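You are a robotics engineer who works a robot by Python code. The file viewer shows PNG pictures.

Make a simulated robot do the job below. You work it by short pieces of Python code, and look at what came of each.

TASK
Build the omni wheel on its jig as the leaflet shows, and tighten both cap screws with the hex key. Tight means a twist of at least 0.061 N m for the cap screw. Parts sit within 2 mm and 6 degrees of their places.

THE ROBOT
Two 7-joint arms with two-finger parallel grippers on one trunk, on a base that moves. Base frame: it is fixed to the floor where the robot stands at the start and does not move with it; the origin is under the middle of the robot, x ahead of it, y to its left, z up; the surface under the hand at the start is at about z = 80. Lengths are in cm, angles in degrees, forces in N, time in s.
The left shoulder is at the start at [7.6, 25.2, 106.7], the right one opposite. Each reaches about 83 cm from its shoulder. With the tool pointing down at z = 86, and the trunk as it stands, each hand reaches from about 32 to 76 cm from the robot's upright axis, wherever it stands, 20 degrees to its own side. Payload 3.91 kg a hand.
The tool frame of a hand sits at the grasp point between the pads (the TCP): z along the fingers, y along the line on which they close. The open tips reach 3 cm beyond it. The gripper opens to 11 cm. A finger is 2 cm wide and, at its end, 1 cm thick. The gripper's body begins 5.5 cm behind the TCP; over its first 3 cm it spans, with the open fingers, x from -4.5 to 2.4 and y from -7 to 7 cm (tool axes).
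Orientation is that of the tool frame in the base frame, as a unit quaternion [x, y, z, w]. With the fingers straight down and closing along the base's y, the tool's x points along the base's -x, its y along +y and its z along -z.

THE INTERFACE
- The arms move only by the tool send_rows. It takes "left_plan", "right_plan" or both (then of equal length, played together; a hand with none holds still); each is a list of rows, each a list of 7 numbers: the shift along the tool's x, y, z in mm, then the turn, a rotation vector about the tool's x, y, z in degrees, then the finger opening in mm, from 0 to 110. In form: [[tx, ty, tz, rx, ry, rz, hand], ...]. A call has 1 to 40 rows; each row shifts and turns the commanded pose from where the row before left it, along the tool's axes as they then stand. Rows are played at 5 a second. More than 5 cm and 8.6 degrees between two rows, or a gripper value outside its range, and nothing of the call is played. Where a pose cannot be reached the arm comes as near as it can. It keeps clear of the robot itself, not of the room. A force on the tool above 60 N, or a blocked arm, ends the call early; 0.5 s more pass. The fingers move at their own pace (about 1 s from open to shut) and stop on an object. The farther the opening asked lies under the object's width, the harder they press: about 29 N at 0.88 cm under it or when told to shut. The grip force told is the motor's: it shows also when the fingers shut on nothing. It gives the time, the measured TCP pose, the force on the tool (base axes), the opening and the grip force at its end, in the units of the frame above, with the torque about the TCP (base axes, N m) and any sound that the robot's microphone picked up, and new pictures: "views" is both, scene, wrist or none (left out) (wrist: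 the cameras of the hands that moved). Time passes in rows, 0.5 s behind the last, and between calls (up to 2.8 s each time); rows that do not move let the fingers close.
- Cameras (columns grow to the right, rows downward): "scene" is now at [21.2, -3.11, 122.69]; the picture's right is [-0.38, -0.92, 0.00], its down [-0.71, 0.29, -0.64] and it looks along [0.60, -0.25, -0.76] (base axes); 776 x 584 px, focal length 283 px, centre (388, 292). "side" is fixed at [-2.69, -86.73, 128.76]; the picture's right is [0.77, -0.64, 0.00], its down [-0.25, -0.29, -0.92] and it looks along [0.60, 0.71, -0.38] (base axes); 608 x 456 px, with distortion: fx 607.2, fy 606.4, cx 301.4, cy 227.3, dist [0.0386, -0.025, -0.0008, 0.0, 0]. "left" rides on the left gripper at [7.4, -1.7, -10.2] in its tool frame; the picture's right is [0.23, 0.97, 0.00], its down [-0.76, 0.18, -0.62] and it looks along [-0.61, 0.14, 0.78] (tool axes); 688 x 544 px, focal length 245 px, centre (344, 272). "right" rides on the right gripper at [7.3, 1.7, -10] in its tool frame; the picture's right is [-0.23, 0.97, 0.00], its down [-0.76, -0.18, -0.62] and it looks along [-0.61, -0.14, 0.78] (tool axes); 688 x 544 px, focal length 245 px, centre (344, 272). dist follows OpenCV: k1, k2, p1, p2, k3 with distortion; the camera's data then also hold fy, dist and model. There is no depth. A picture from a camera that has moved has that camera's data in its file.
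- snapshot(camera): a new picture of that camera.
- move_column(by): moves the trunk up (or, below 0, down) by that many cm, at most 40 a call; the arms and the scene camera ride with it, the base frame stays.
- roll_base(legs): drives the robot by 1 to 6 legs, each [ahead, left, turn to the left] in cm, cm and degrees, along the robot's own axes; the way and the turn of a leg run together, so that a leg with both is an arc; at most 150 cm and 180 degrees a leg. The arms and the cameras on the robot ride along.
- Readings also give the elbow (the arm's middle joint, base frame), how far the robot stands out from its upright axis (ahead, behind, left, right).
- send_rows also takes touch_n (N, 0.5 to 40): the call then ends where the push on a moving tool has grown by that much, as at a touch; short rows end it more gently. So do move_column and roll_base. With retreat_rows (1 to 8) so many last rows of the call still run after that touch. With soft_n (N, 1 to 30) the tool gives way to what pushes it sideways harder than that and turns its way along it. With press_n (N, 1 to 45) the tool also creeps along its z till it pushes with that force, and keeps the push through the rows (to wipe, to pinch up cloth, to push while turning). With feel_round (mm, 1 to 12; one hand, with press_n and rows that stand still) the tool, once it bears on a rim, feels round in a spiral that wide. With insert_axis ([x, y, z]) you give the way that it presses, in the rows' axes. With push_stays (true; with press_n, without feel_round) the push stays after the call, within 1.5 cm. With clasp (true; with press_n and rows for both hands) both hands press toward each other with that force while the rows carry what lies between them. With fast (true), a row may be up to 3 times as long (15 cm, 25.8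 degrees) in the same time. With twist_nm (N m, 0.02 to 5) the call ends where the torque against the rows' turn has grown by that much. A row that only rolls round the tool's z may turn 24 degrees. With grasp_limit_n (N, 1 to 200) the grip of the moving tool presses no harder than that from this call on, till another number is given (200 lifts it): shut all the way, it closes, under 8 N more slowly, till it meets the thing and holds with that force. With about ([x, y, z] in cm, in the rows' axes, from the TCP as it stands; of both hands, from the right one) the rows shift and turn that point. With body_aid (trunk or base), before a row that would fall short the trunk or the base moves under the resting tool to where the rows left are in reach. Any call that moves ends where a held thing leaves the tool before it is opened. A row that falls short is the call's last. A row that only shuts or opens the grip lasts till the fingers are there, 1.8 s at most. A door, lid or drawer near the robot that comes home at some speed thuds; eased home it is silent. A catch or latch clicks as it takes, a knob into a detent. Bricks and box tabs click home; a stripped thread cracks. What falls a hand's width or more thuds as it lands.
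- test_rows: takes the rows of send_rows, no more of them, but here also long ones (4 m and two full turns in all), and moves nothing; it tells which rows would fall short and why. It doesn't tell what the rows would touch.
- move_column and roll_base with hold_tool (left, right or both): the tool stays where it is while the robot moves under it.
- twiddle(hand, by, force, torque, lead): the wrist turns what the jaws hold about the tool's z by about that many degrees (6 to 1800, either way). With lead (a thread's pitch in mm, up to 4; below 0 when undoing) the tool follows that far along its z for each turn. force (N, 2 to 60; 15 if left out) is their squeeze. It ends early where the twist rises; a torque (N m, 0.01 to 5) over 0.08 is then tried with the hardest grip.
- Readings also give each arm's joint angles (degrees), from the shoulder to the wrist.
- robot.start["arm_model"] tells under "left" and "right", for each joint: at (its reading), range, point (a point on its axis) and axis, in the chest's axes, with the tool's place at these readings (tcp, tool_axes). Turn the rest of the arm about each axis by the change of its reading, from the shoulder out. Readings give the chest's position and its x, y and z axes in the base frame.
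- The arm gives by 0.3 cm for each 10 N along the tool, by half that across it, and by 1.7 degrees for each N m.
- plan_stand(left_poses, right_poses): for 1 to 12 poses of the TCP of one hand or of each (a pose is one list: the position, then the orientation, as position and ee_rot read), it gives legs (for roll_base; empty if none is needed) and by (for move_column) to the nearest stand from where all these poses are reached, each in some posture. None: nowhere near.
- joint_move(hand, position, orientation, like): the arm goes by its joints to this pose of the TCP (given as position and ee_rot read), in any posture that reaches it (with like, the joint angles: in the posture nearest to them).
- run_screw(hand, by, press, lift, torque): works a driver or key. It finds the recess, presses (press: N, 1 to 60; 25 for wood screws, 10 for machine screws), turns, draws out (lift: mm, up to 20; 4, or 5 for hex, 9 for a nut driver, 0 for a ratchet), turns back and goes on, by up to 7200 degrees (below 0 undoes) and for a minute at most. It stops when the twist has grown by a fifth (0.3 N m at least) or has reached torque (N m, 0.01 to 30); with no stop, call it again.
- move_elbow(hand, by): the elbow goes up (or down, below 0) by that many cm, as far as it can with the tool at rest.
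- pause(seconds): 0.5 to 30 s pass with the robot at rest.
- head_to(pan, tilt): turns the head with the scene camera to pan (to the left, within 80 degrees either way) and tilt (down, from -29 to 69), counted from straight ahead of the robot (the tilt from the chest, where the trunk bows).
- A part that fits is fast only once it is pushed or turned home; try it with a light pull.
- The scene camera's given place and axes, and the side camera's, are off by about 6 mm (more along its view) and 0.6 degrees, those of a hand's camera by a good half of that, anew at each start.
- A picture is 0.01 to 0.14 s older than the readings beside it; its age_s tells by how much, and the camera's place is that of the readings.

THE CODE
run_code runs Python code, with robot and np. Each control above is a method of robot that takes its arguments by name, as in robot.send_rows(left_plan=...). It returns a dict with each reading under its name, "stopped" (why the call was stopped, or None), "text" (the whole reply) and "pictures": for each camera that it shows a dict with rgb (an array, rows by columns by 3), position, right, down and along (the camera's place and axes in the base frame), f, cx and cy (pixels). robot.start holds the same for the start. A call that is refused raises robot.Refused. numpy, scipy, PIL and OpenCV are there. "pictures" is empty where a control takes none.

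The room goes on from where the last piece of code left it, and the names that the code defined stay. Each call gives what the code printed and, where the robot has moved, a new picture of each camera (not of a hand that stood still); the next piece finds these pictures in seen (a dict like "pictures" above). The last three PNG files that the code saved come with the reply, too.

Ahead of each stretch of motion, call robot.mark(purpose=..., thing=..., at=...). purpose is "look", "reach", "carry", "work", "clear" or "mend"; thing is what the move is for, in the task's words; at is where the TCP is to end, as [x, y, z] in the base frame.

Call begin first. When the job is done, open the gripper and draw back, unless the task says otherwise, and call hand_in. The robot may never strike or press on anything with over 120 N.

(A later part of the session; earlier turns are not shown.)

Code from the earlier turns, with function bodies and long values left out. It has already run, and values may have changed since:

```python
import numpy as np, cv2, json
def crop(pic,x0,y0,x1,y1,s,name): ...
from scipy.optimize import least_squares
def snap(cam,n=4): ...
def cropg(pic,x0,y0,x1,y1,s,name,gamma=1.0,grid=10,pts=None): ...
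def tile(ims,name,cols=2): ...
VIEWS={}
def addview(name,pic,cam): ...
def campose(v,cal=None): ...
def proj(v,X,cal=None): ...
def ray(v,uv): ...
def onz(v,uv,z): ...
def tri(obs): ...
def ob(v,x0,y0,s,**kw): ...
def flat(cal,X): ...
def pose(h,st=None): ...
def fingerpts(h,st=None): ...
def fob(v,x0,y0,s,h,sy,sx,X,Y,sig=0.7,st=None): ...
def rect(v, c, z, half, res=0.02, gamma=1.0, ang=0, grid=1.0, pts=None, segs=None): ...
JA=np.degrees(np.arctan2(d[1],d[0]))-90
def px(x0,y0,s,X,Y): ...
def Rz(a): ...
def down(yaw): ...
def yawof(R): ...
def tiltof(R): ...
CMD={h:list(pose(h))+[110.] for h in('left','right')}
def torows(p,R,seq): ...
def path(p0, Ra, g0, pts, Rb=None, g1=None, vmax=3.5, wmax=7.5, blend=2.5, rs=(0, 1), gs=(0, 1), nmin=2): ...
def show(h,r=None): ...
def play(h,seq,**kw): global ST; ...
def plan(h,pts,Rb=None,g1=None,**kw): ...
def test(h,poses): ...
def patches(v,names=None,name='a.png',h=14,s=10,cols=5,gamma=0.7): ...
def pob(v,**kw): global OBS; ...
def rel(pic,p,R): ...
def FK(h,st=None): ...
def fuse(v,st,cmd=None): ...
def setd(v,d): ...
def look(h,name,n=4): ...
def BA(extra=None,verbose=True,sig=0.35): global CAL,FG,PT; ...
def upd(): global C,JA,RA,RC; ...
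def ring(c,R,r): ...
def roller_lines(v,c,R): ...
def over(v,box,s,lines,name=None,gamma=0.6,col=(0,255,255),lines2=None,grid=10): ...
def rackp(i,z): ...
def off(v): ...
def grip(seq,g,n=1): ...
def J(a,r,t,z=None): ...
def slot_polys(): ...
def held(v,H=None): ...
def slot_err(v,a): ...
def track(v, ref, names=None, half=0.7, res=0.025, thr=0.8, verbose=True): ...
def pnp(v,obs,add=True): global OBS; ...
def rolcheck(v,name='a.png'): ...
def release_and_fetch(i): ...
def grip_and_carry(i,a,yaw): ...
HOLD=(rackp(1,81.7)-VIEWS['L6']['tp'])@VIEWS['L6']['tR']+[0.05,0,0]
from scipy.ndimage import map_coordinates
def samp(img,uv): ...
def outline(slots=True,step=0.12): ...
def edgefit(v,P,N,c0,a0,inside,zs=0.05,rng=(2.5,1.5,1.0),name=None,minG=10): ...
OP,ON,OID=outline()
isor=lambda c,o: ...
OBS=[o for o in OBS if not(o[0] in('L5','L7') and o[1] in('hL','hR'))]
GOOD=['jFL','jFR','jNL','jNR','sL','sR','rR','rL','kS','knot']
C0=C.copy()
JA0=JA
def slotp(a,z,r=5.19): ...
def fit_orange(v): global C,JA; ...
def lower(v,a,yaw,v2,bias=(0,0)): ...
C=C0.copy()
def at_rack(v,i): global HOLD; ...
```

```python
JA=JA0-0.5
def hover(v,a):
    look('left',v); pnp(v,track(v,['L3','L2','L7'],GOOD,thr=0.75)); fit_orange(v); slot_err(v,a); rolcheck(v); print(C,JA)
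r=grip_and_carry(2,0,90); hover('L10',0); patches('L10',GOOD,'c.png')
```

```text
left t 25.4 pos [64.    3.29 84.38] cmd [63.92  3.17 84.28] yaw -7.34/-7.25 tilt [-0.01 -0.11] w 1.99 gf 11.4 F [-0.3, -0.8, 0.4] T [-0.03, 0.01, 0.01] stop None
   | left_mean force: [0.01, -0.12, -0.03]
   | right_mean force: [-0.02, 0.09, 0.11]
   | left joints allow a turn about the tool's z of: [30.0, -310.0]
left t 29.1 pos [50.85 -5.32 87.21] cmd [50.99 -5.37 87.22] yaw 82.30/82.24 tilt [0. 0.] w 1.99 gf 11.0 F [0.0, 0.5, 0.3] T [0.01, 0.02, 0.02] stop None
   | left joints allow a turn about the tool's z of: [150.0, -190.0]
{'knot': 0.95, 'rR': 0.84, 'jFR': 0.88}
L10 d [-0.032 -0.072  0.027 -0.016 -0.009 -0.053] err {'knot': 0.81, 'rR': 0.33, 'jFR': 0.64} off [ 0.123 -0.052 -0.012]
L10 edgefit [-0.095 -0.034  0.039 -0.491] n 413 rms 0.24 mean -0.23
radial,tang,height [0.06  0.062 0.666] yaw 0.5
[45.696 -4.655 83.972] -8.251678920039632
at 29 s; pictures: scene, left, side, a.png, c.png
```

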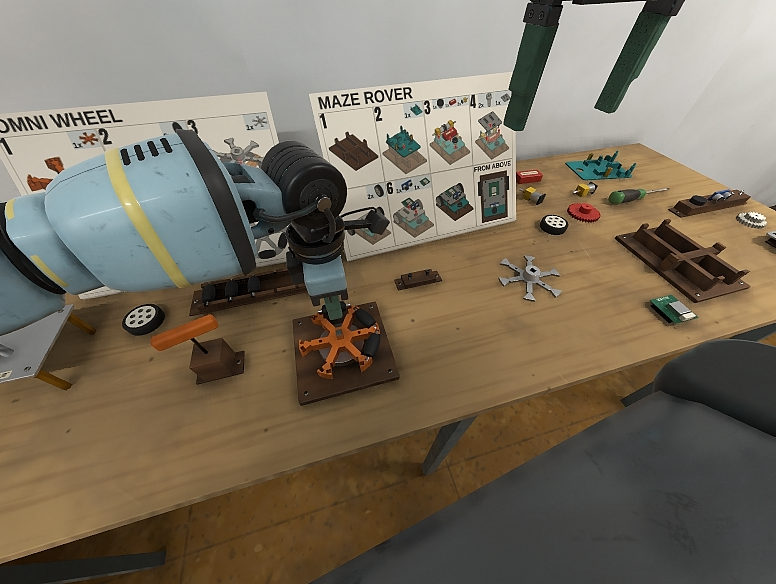

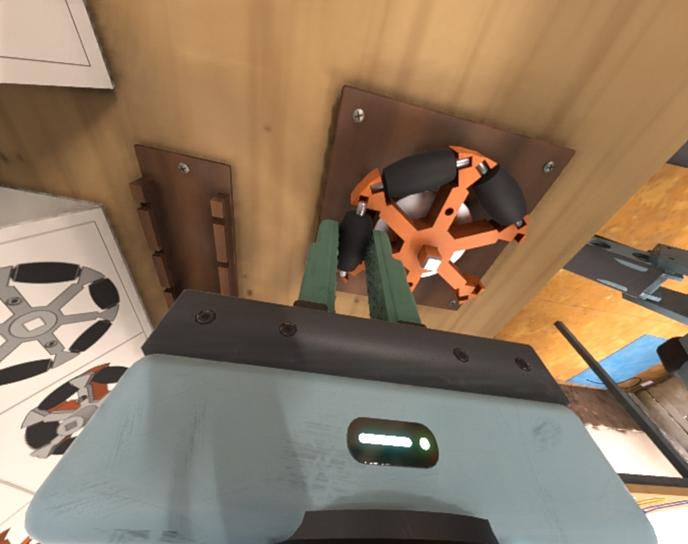

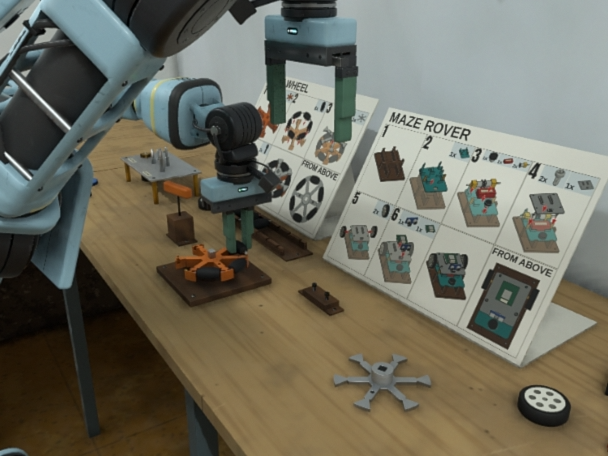

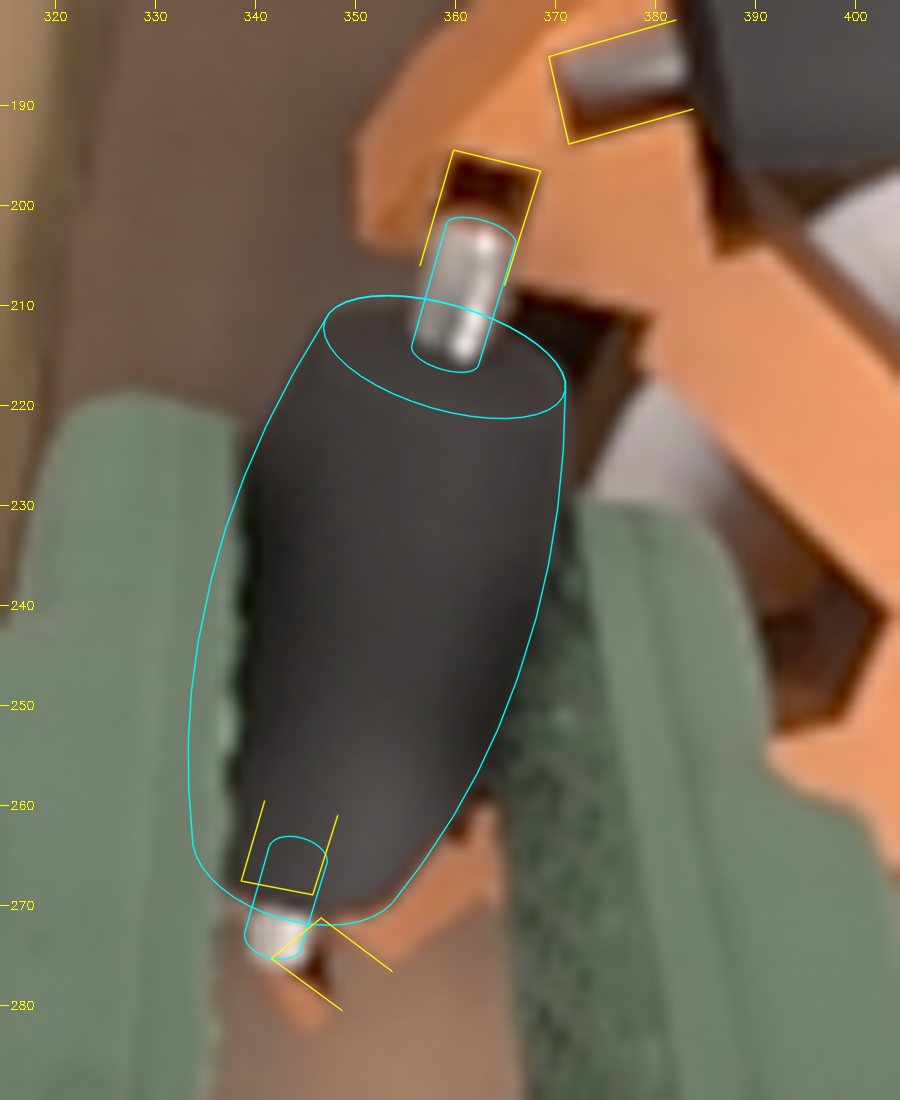

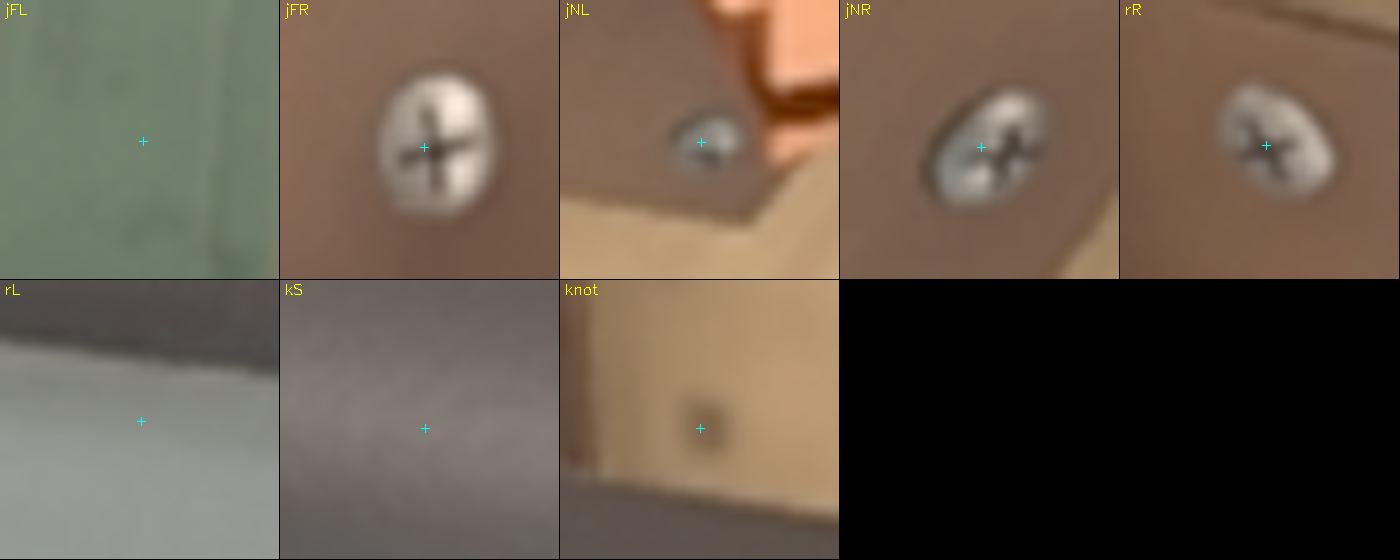

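```python
pob('L10',jFR=(434,153),jNL=(716,153),jNR=(1002,151),rR=(1268,147),knot=(705,428))
pob('L7',jFL=(707,152),jFR=(981,151),jNL=(1267,160),jNR=(144,440),kS=(1261,437))
lower('L10',0,90,'L11')
```

```text
radial,tang,height [0.06  0.062 0.666] yaw 0.5
left t 30.5 pos [50.93 -5.35 86.23] cmd [50.93 -5.43 86.11] yaw 81.81/81.74 tilt [0. 0.] w 1.99 gf 10.7 F [-0.3, 0.2, 2.5] T [0.03, -0.02, 0.02] stop None
   | left joints allow a turn about the tool's z of: [150.0, -190.0]
L11 edgefit [0.126 0.04  0.072 0.009] n 414 rms 0.4 mean -0.22
radial,tang,height [-0.013 -0.004 -0.455] yaw 0.05
at 31 s; pictures: scene, left, side, a.png
```

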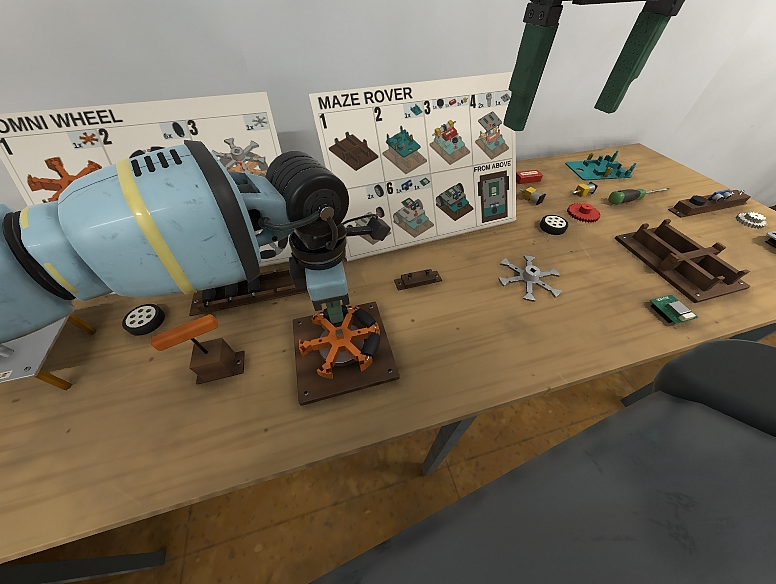

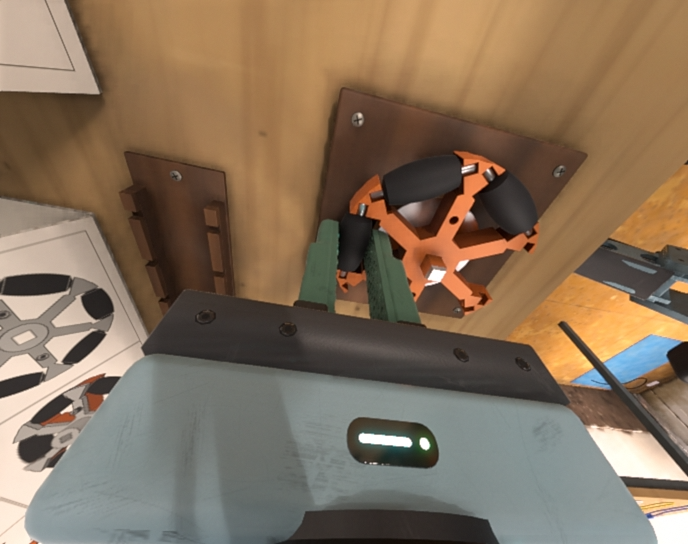

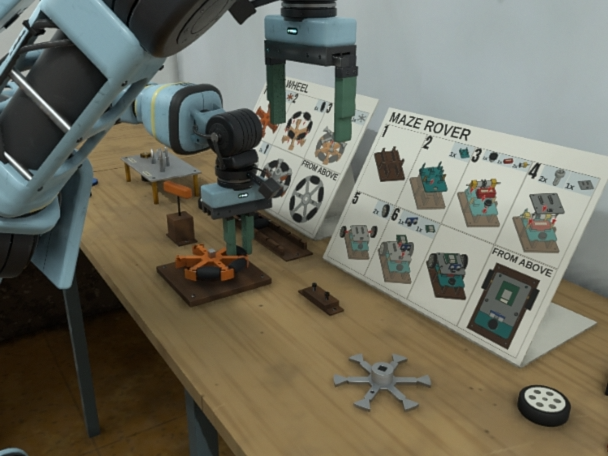

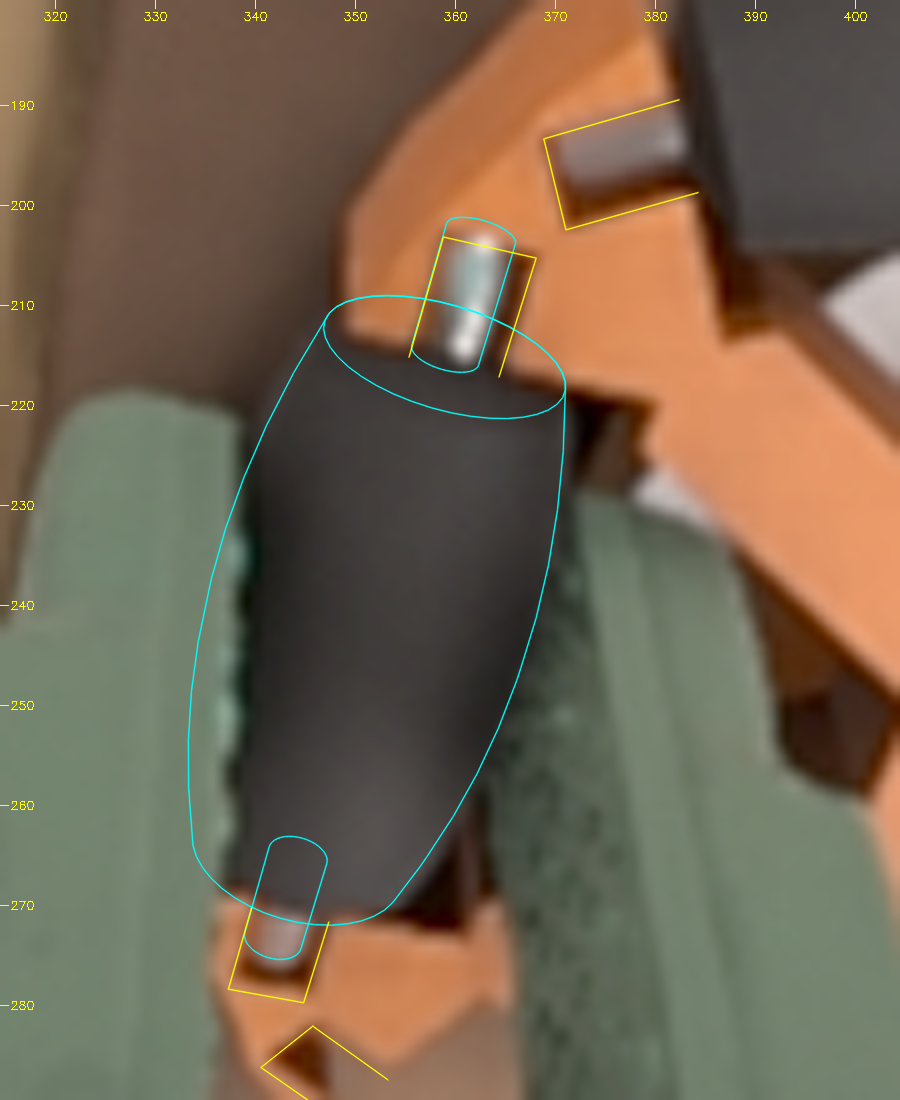

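```python
C=C0.copy()
def lower(v,a,yaw,v2,bias=(0,0)):
    e=slot_err(v,a); c=CMD['left'][0]-e+np.r_[bias,0]
    Rn=Rz(JA+yaw-yawof(VIEWS[v]['tR']))@CMD['left'][1]
    play('left',[(c+[0,0,z],Rn,0) for z in (0.5,0.3,0.1,-0.1,-0.25,-0.36)],touch_n=4)
    look('left',v2); fit_orange(v2); slot_err(v2,a); rolcheck(v2)
release_and_fetch(3); at_rack('L12',3)
```

```text
left t 31.4 pos [50.96 -5.49 86.09] cmd [50.93 -5.43 86.11] yaw 81.81/81.74 tilt [0. 0.] w 2.35 gf 0.0 F [-0.4, 0.3, -0.4] T [0.02, 0.03, -0.03] stop None
   | left_mean force: [0.04, 0.23, 0.86]
   | right_mean force: [0.01, -0.08, 0.26]
   | left joints allow a turn about the tool's z of: [150.0, -190.0]
left t 36.1 pos [64.26  7.21 84.38] cmd [64.42  7.12 84.28] yaw -7.00/-7.25 tilt [ 0.11 -0.12] w 3.26 gf 0.0 F [-0.3, -1.1, -0.7] T [-0.01, -0.01, 0.0] stop None
   | left joints allow a turn about the tool's z of: [30.0, -310.0]
{'knot': 0.97, 'rR': 0.71}
L12 d [-0.067 -0.126  0.018 -0.005  0.009 -0.086] err {'knot': 0.52, 'rR': 0.82} off [ 0.105  0.047 -0.143]
HOLD [0.016 0.035 2.723]
at 36 s; pictures: scene, left, side, a.png
```

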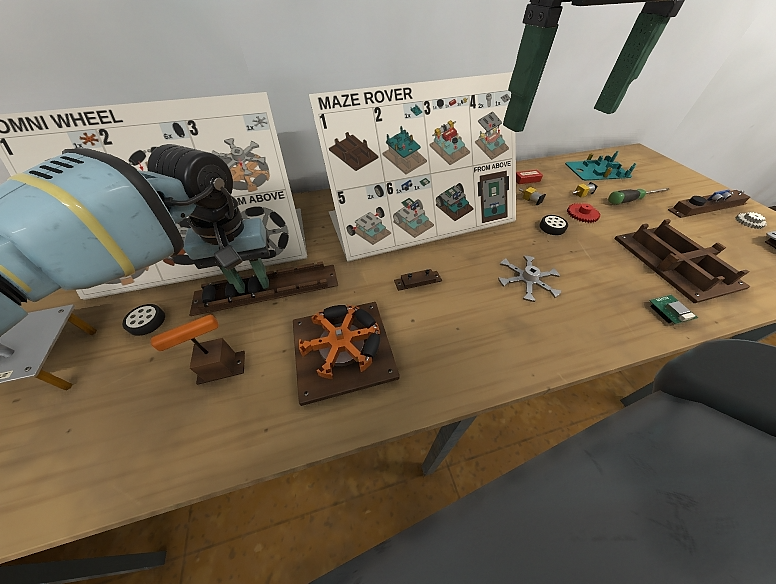

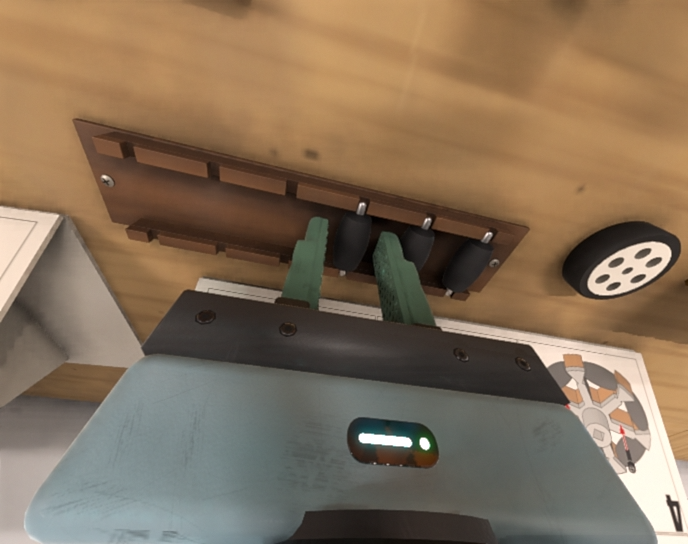

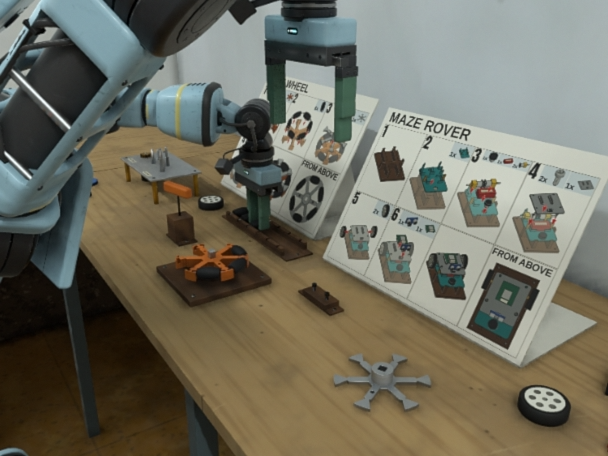

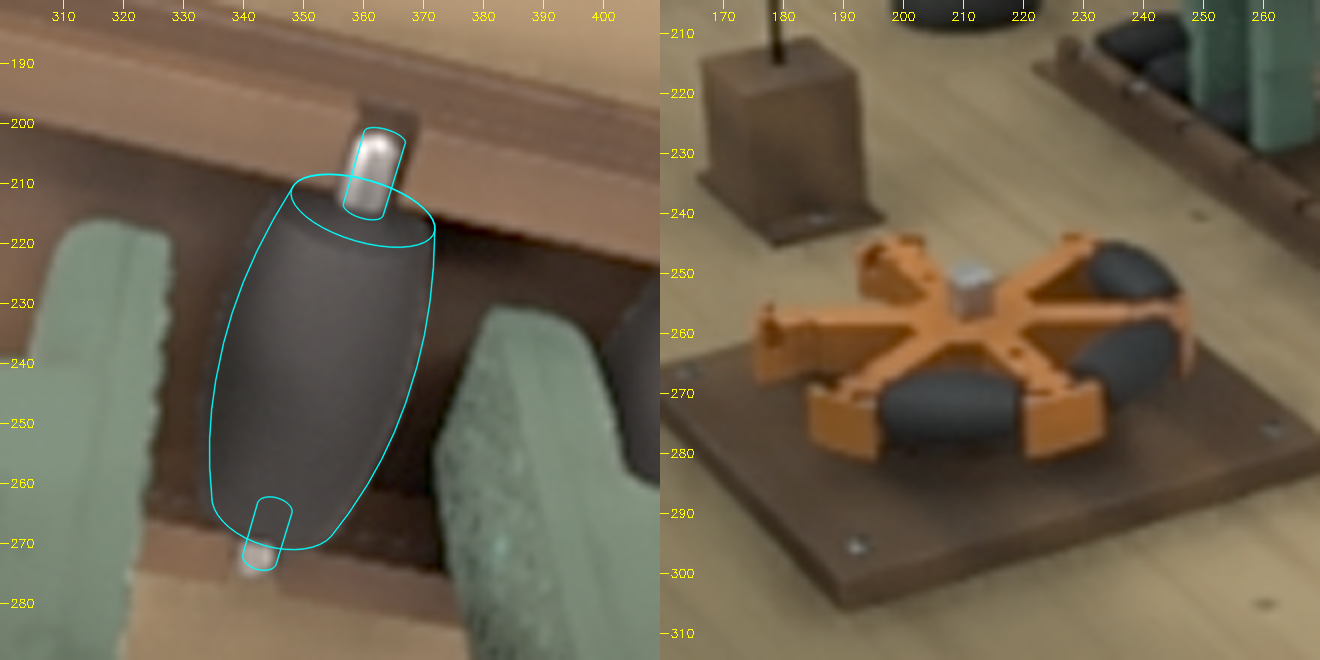

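```python
HOLD=np.array([0.04,-0.035,2.61])
r=grip_and_carry(3,180,90); hover('L13',180); patches('L13',GOOD,'c.png')
```

```text
left t 37.3 pos [64.26  7.23 84.37] cmd [64.42  7.12 84.28] yaw -7.00/-7.25 tilt [ 0.11 -0.12] w 1.95 gf 11.2 F [0.6, 0.4, -0.4] T [0.01, 0.02, -0.01] stop None
   | left_mean force: [0.0, 0.27, 0.12]
   | right_mean force: [-0.11, 0.01, -0.08]
   | left joints allow a turn about the tool's z of: [30.0, -310.0]
left t 41.0 pos [40.66 -3.76 87.35] cmd [40.72 -3.93 87.22] yaw 81.73/81.76 tilt [ 0.21 -0.42] w 1.94 gf 10.4 F [-0.1, 0.1, -0.6] T [0.0, 0.01, 0.02] stop None
   | left joints allow a turn about the tool's z of: [170.0, -190.0]
{'knot': 0.99, 'jFR': 0.93, 'jNL': 0.84, 'jNR': 0.96}
L13 d [-0.019 -0.096 -0.048  0.021 -0.024 -0.052] err {'knot': 0.92, 'jFR': 0.42, 'jNL': 0.7, 'jNR': 0.33} off [ 0.07  -0.116 -0.016]
L13 edgefit [-0.004 -0.028 -0.022 -0.176] n 480 rms 0.24 mean -0.24
radial,tang,height [-0.022 -0.022  0.719] yaw 0.08
[45.788 -4.649 83.91 ] -8.41835266281386
at 41 s; pictures: scene, left, side, a.png, c.png
```

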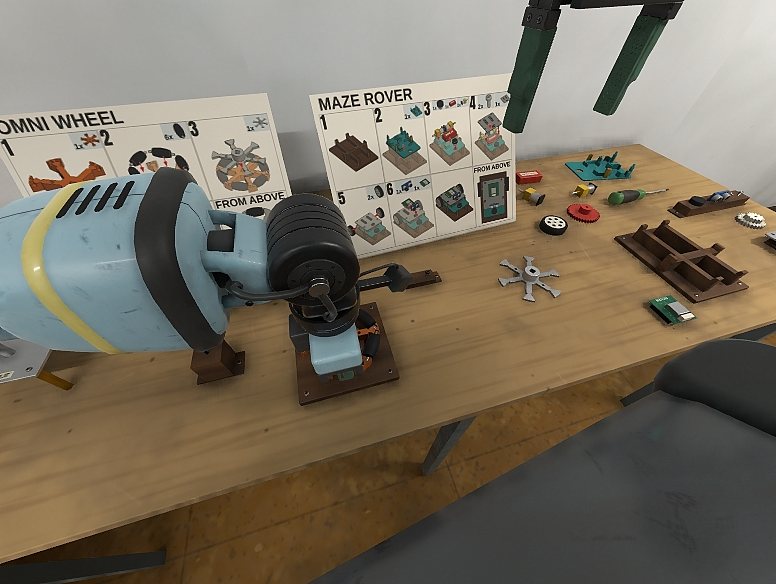

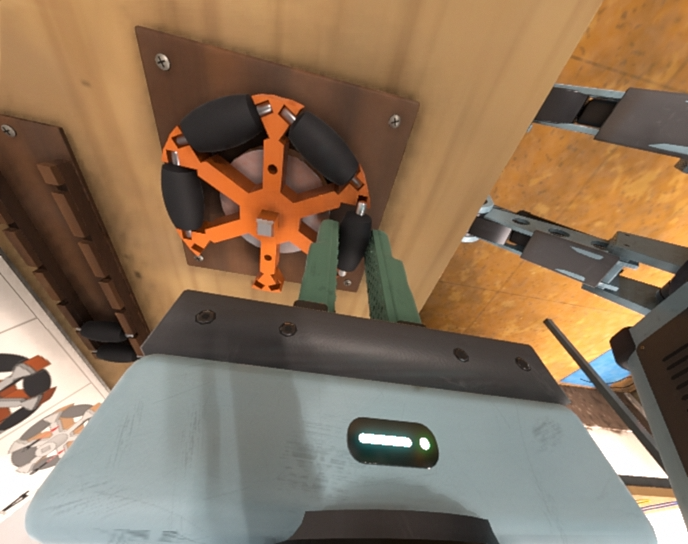

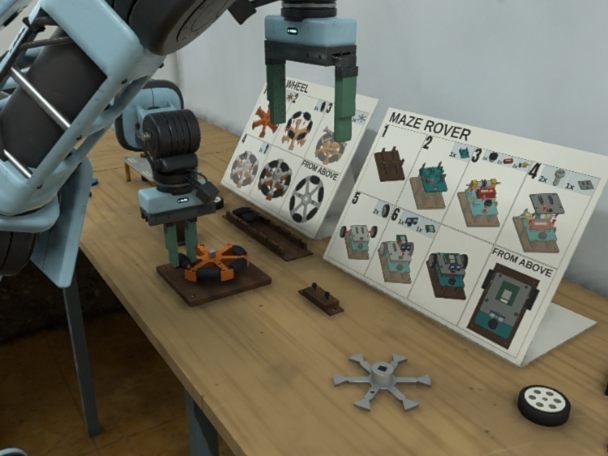

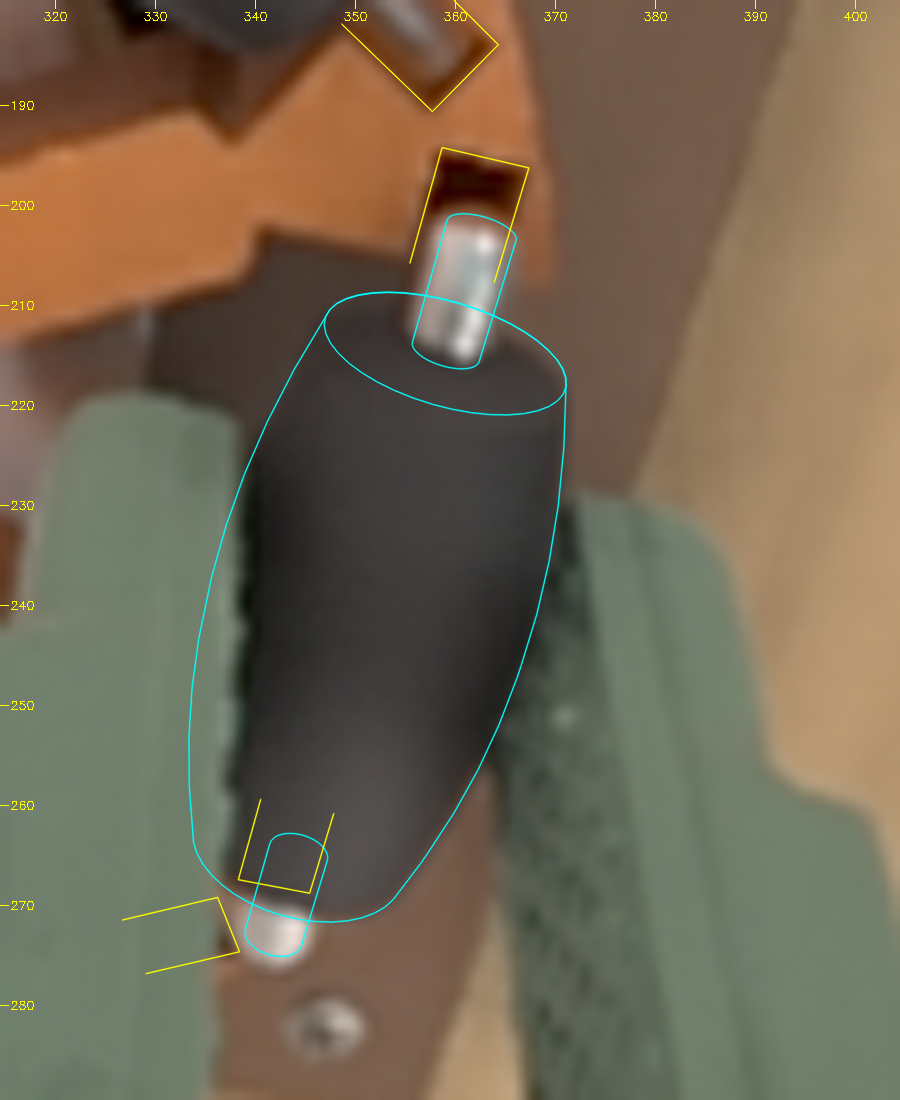

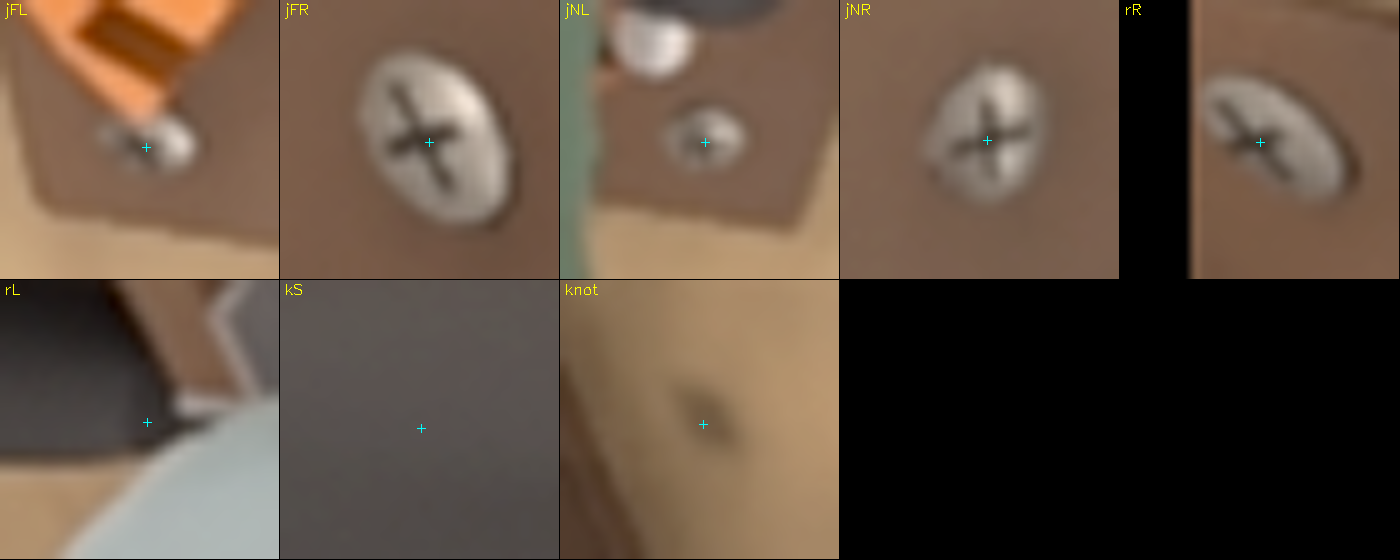

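```python
pob('L13',jFL=(139,152),jFR=(419,139),jNL=(702,145),jNR=(990,139),rR=(1256,138))
lower('L13',180,90,'L14')
```

```text
radial,tang,height [-0.022 -0.022  0.719] yaw 0.08
left t 42.5 pos [40.67 -3.9  86.33] cmd [40.69 -3.95 86.14] yaw 81.73/81.68 tilt [ 0.22 -0.26] w 1.94 gf 11.1 F [0.2, 1.1, 2.4] T [0.02, 0.0, 0.0] stop None
   | left joints allow a turn about the tool's z of: [170.0, -170.0]
L14 edgefit [-0.013  0.034  0.118 -0.256] n 486 rms 0.29 mean -0.25
radial,tang,height [-0.004  0.039 -0.323] yaw 0.35
at 43 s; pictures: scene, left, side, a.png
```

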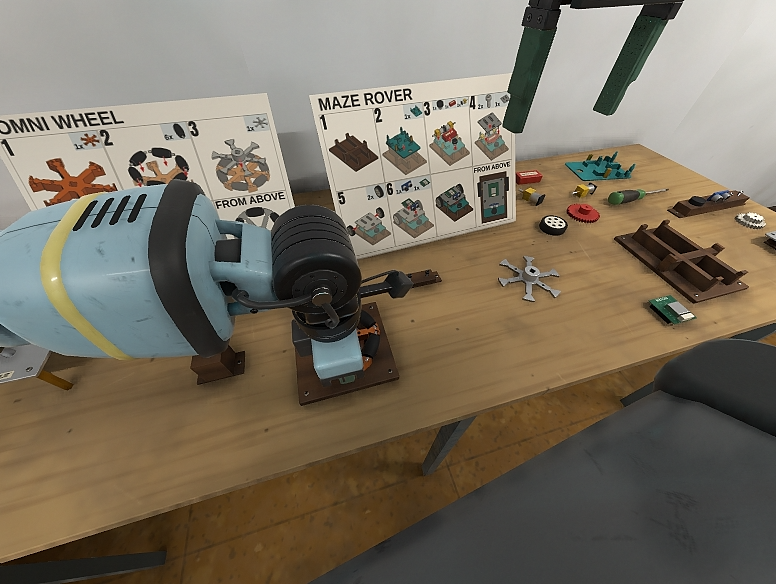

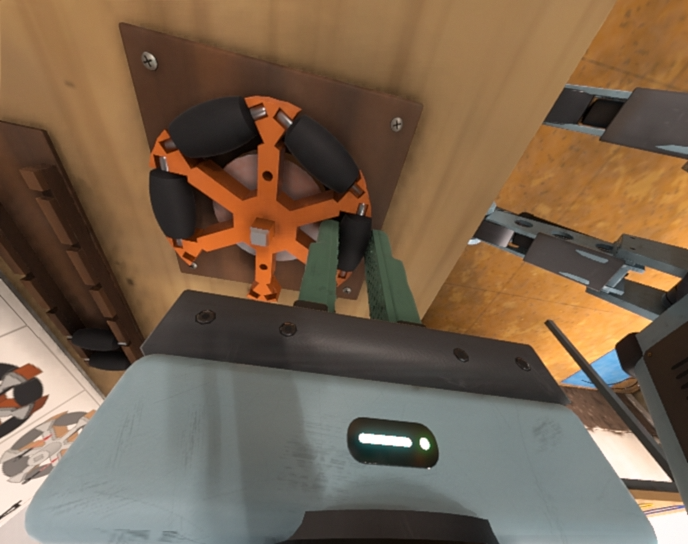

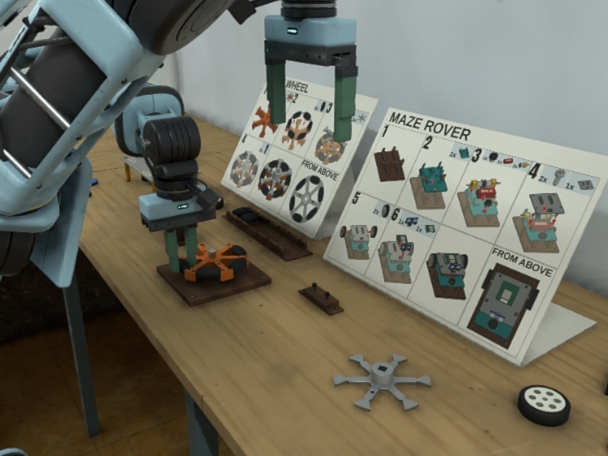

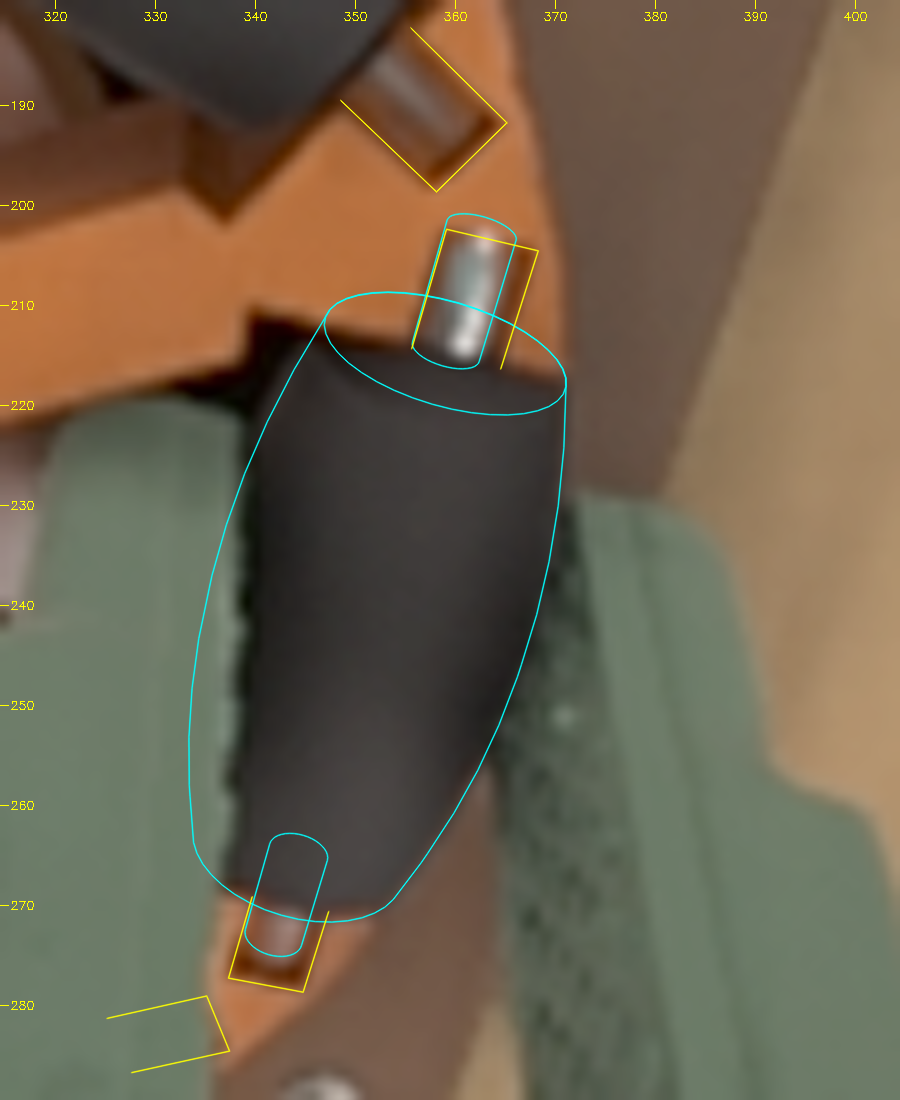

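```python
C=C0.copy()
release_and_fetch(4); at_rack('L15',4)
```

```text
left t 43.4 pos [40.63 -3.86 86.18] cmd [40.69 -3.95 86.14] yaw 81.73/81.68 tilt [ 0.22 -0.26] w 2.34 gf 0.0 F [0.3, -0.2, 0.6] T [0.02, 0.0, -0.06] stop None
   | left_mean force: [-0.08, 0.11, 0.88]
   | right_mean force: [-0.29, -0.18, 0.04]
   | left joints allow a turn about the tool's z of: [170.0, -170.0]
left t 48.2 pos [64.8  11.11 84.28] cmd [64.92 11.07 84.28] yaw -7.34/-7.25 tilt [-0.23  0.01] w 3.27 gf 0.1 F [0.3, -0.2, 0.3] T [0.02, -0.02, 0.01] stop None
   | left joints allow a turn about the tool's z of: [20.0, -310.0]
{'knot': 0.96, 'rR': 0.71}
L15 d [ 0.008 -0.036  0.123 -0.05   0.002 -0.105] err {'knot': 0.87, 'rR': 0.66} off [ 0.111  0.002 -0.129]
HOLD [-0.01  -0.005  2.709]
at 48 s; pictures: scene, left, side, a.png
```

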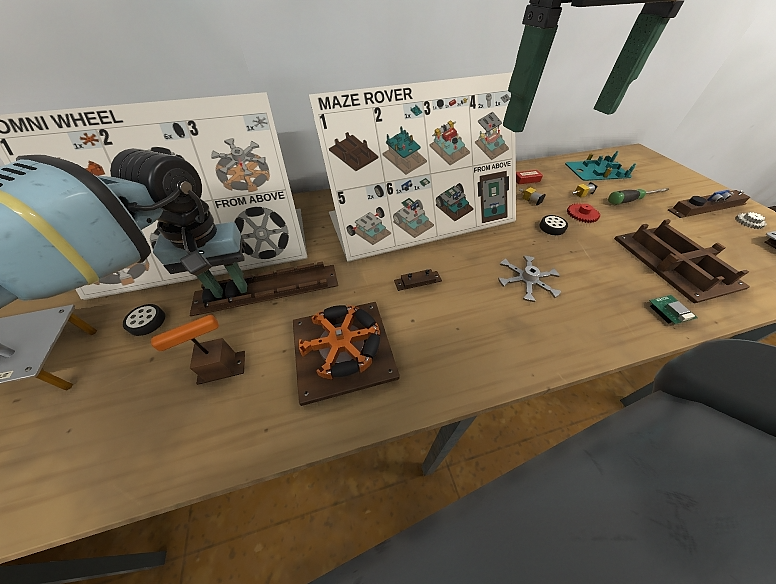

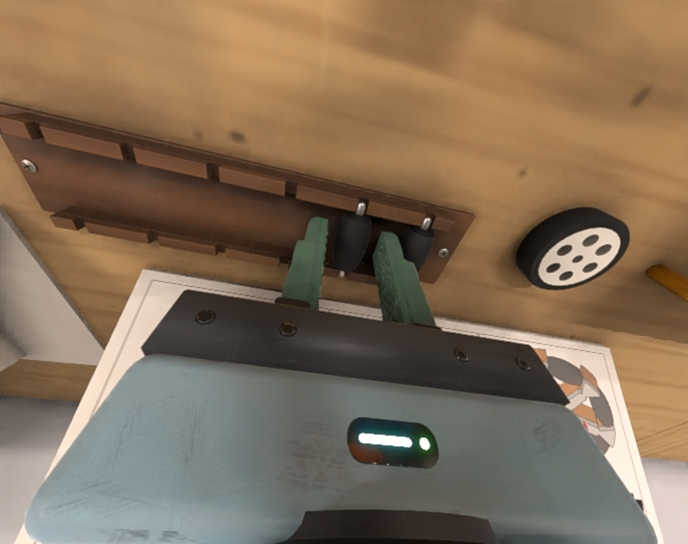

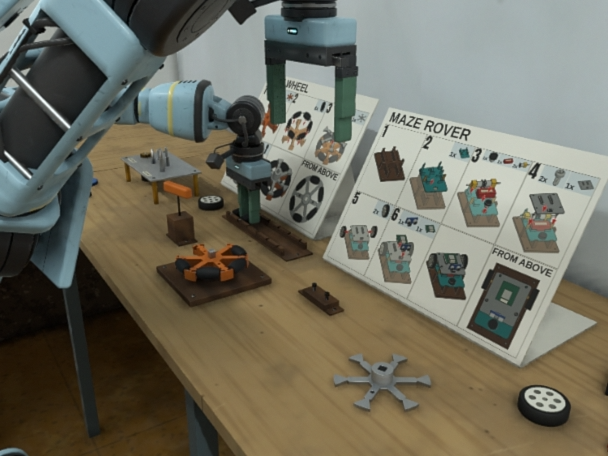

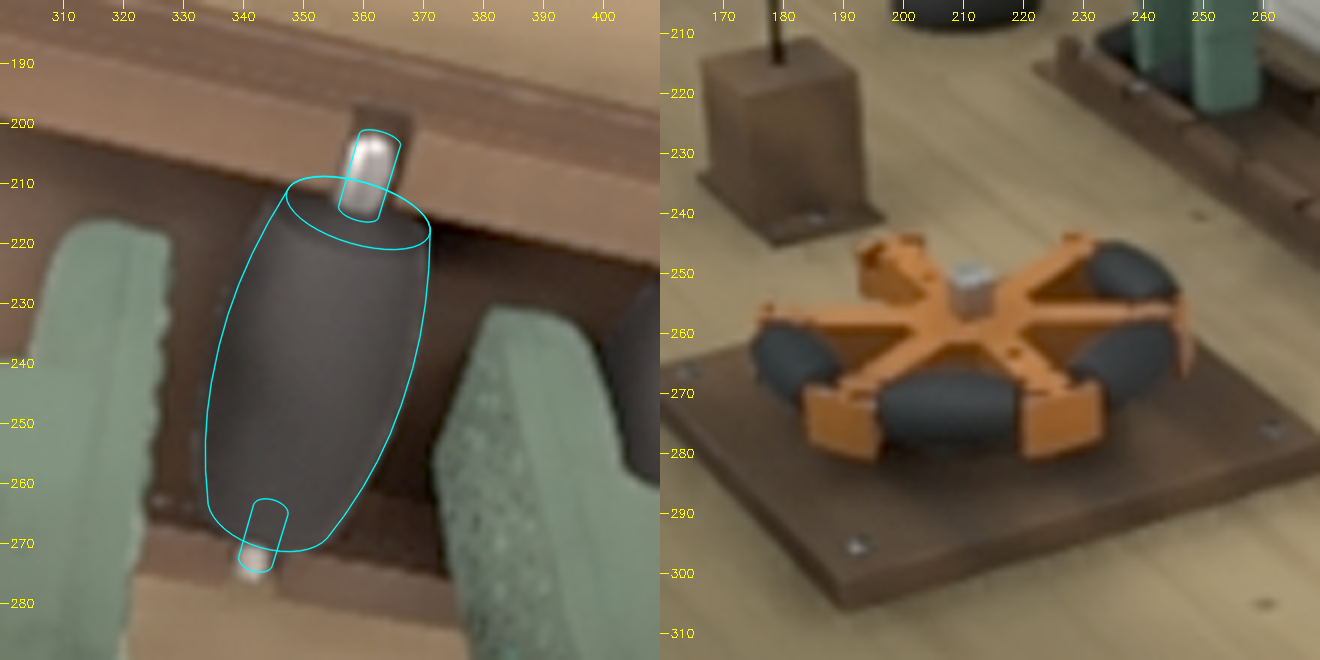

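```python
HOLD=np.array([0.01,-0.035,2.6])
r=grip_and_carry(4,120,30); hover('L16',120); patches('L16',GOOD,'c.png')
```

```text
left t 49.6 pos [64.76 11.19 84.35] cmd [64.92 11.07 84.28] yaw -7.34/-7.25 tilt [-0.23  0.01] w 1.99 gf 11.4 F [0.1, 0.4, 0.2] T [-0.01, 0.02, 0.01] stop None
   | left_mean force: [0.24, -0.13, -0.05]
   | right_mean force: [-0.13, -0.02, -0.18]
   | left joints allow a turn about the tool's z of: [20.0, -310.0]
left t 52.8 pos [43.94  0.17 87.21] cmd [43.96  0.16 87.22] yaw 21.20/21.33 tilt [-0.11 -0.02] w 1.98 gf 10.8 F [-0.3, -0.1, 0.2] T [0.02, 0.0, -0.02] stop None
   | left joints allow a turn about the tool's z of: [100.0, -240.0]
{'sL': 0.95, 'jFR': 0.93, 'jNR': 0.89, 'jNL': 0.95}
L16 d [-0.041  0.002 -0.044 -0.035 -0.028 -0.062] err {'sL': 0.61, 'jFR': 0.48, 'jNR': 0.33, 'jNL': 0.41} off [ 0.093 -0.017 -0.029]
L16 edgefit [-0.073  0.013 -0.012 -0.112] n 470 rms 0.25 mean -0.23
radial,tang,height [-0.089  0.008  0.731] yaw 0.03
[45.718 -4.608 83.92 ] -8.786575521640152
at 53 s; pictures: scene, left, side, a.png, c.png
```

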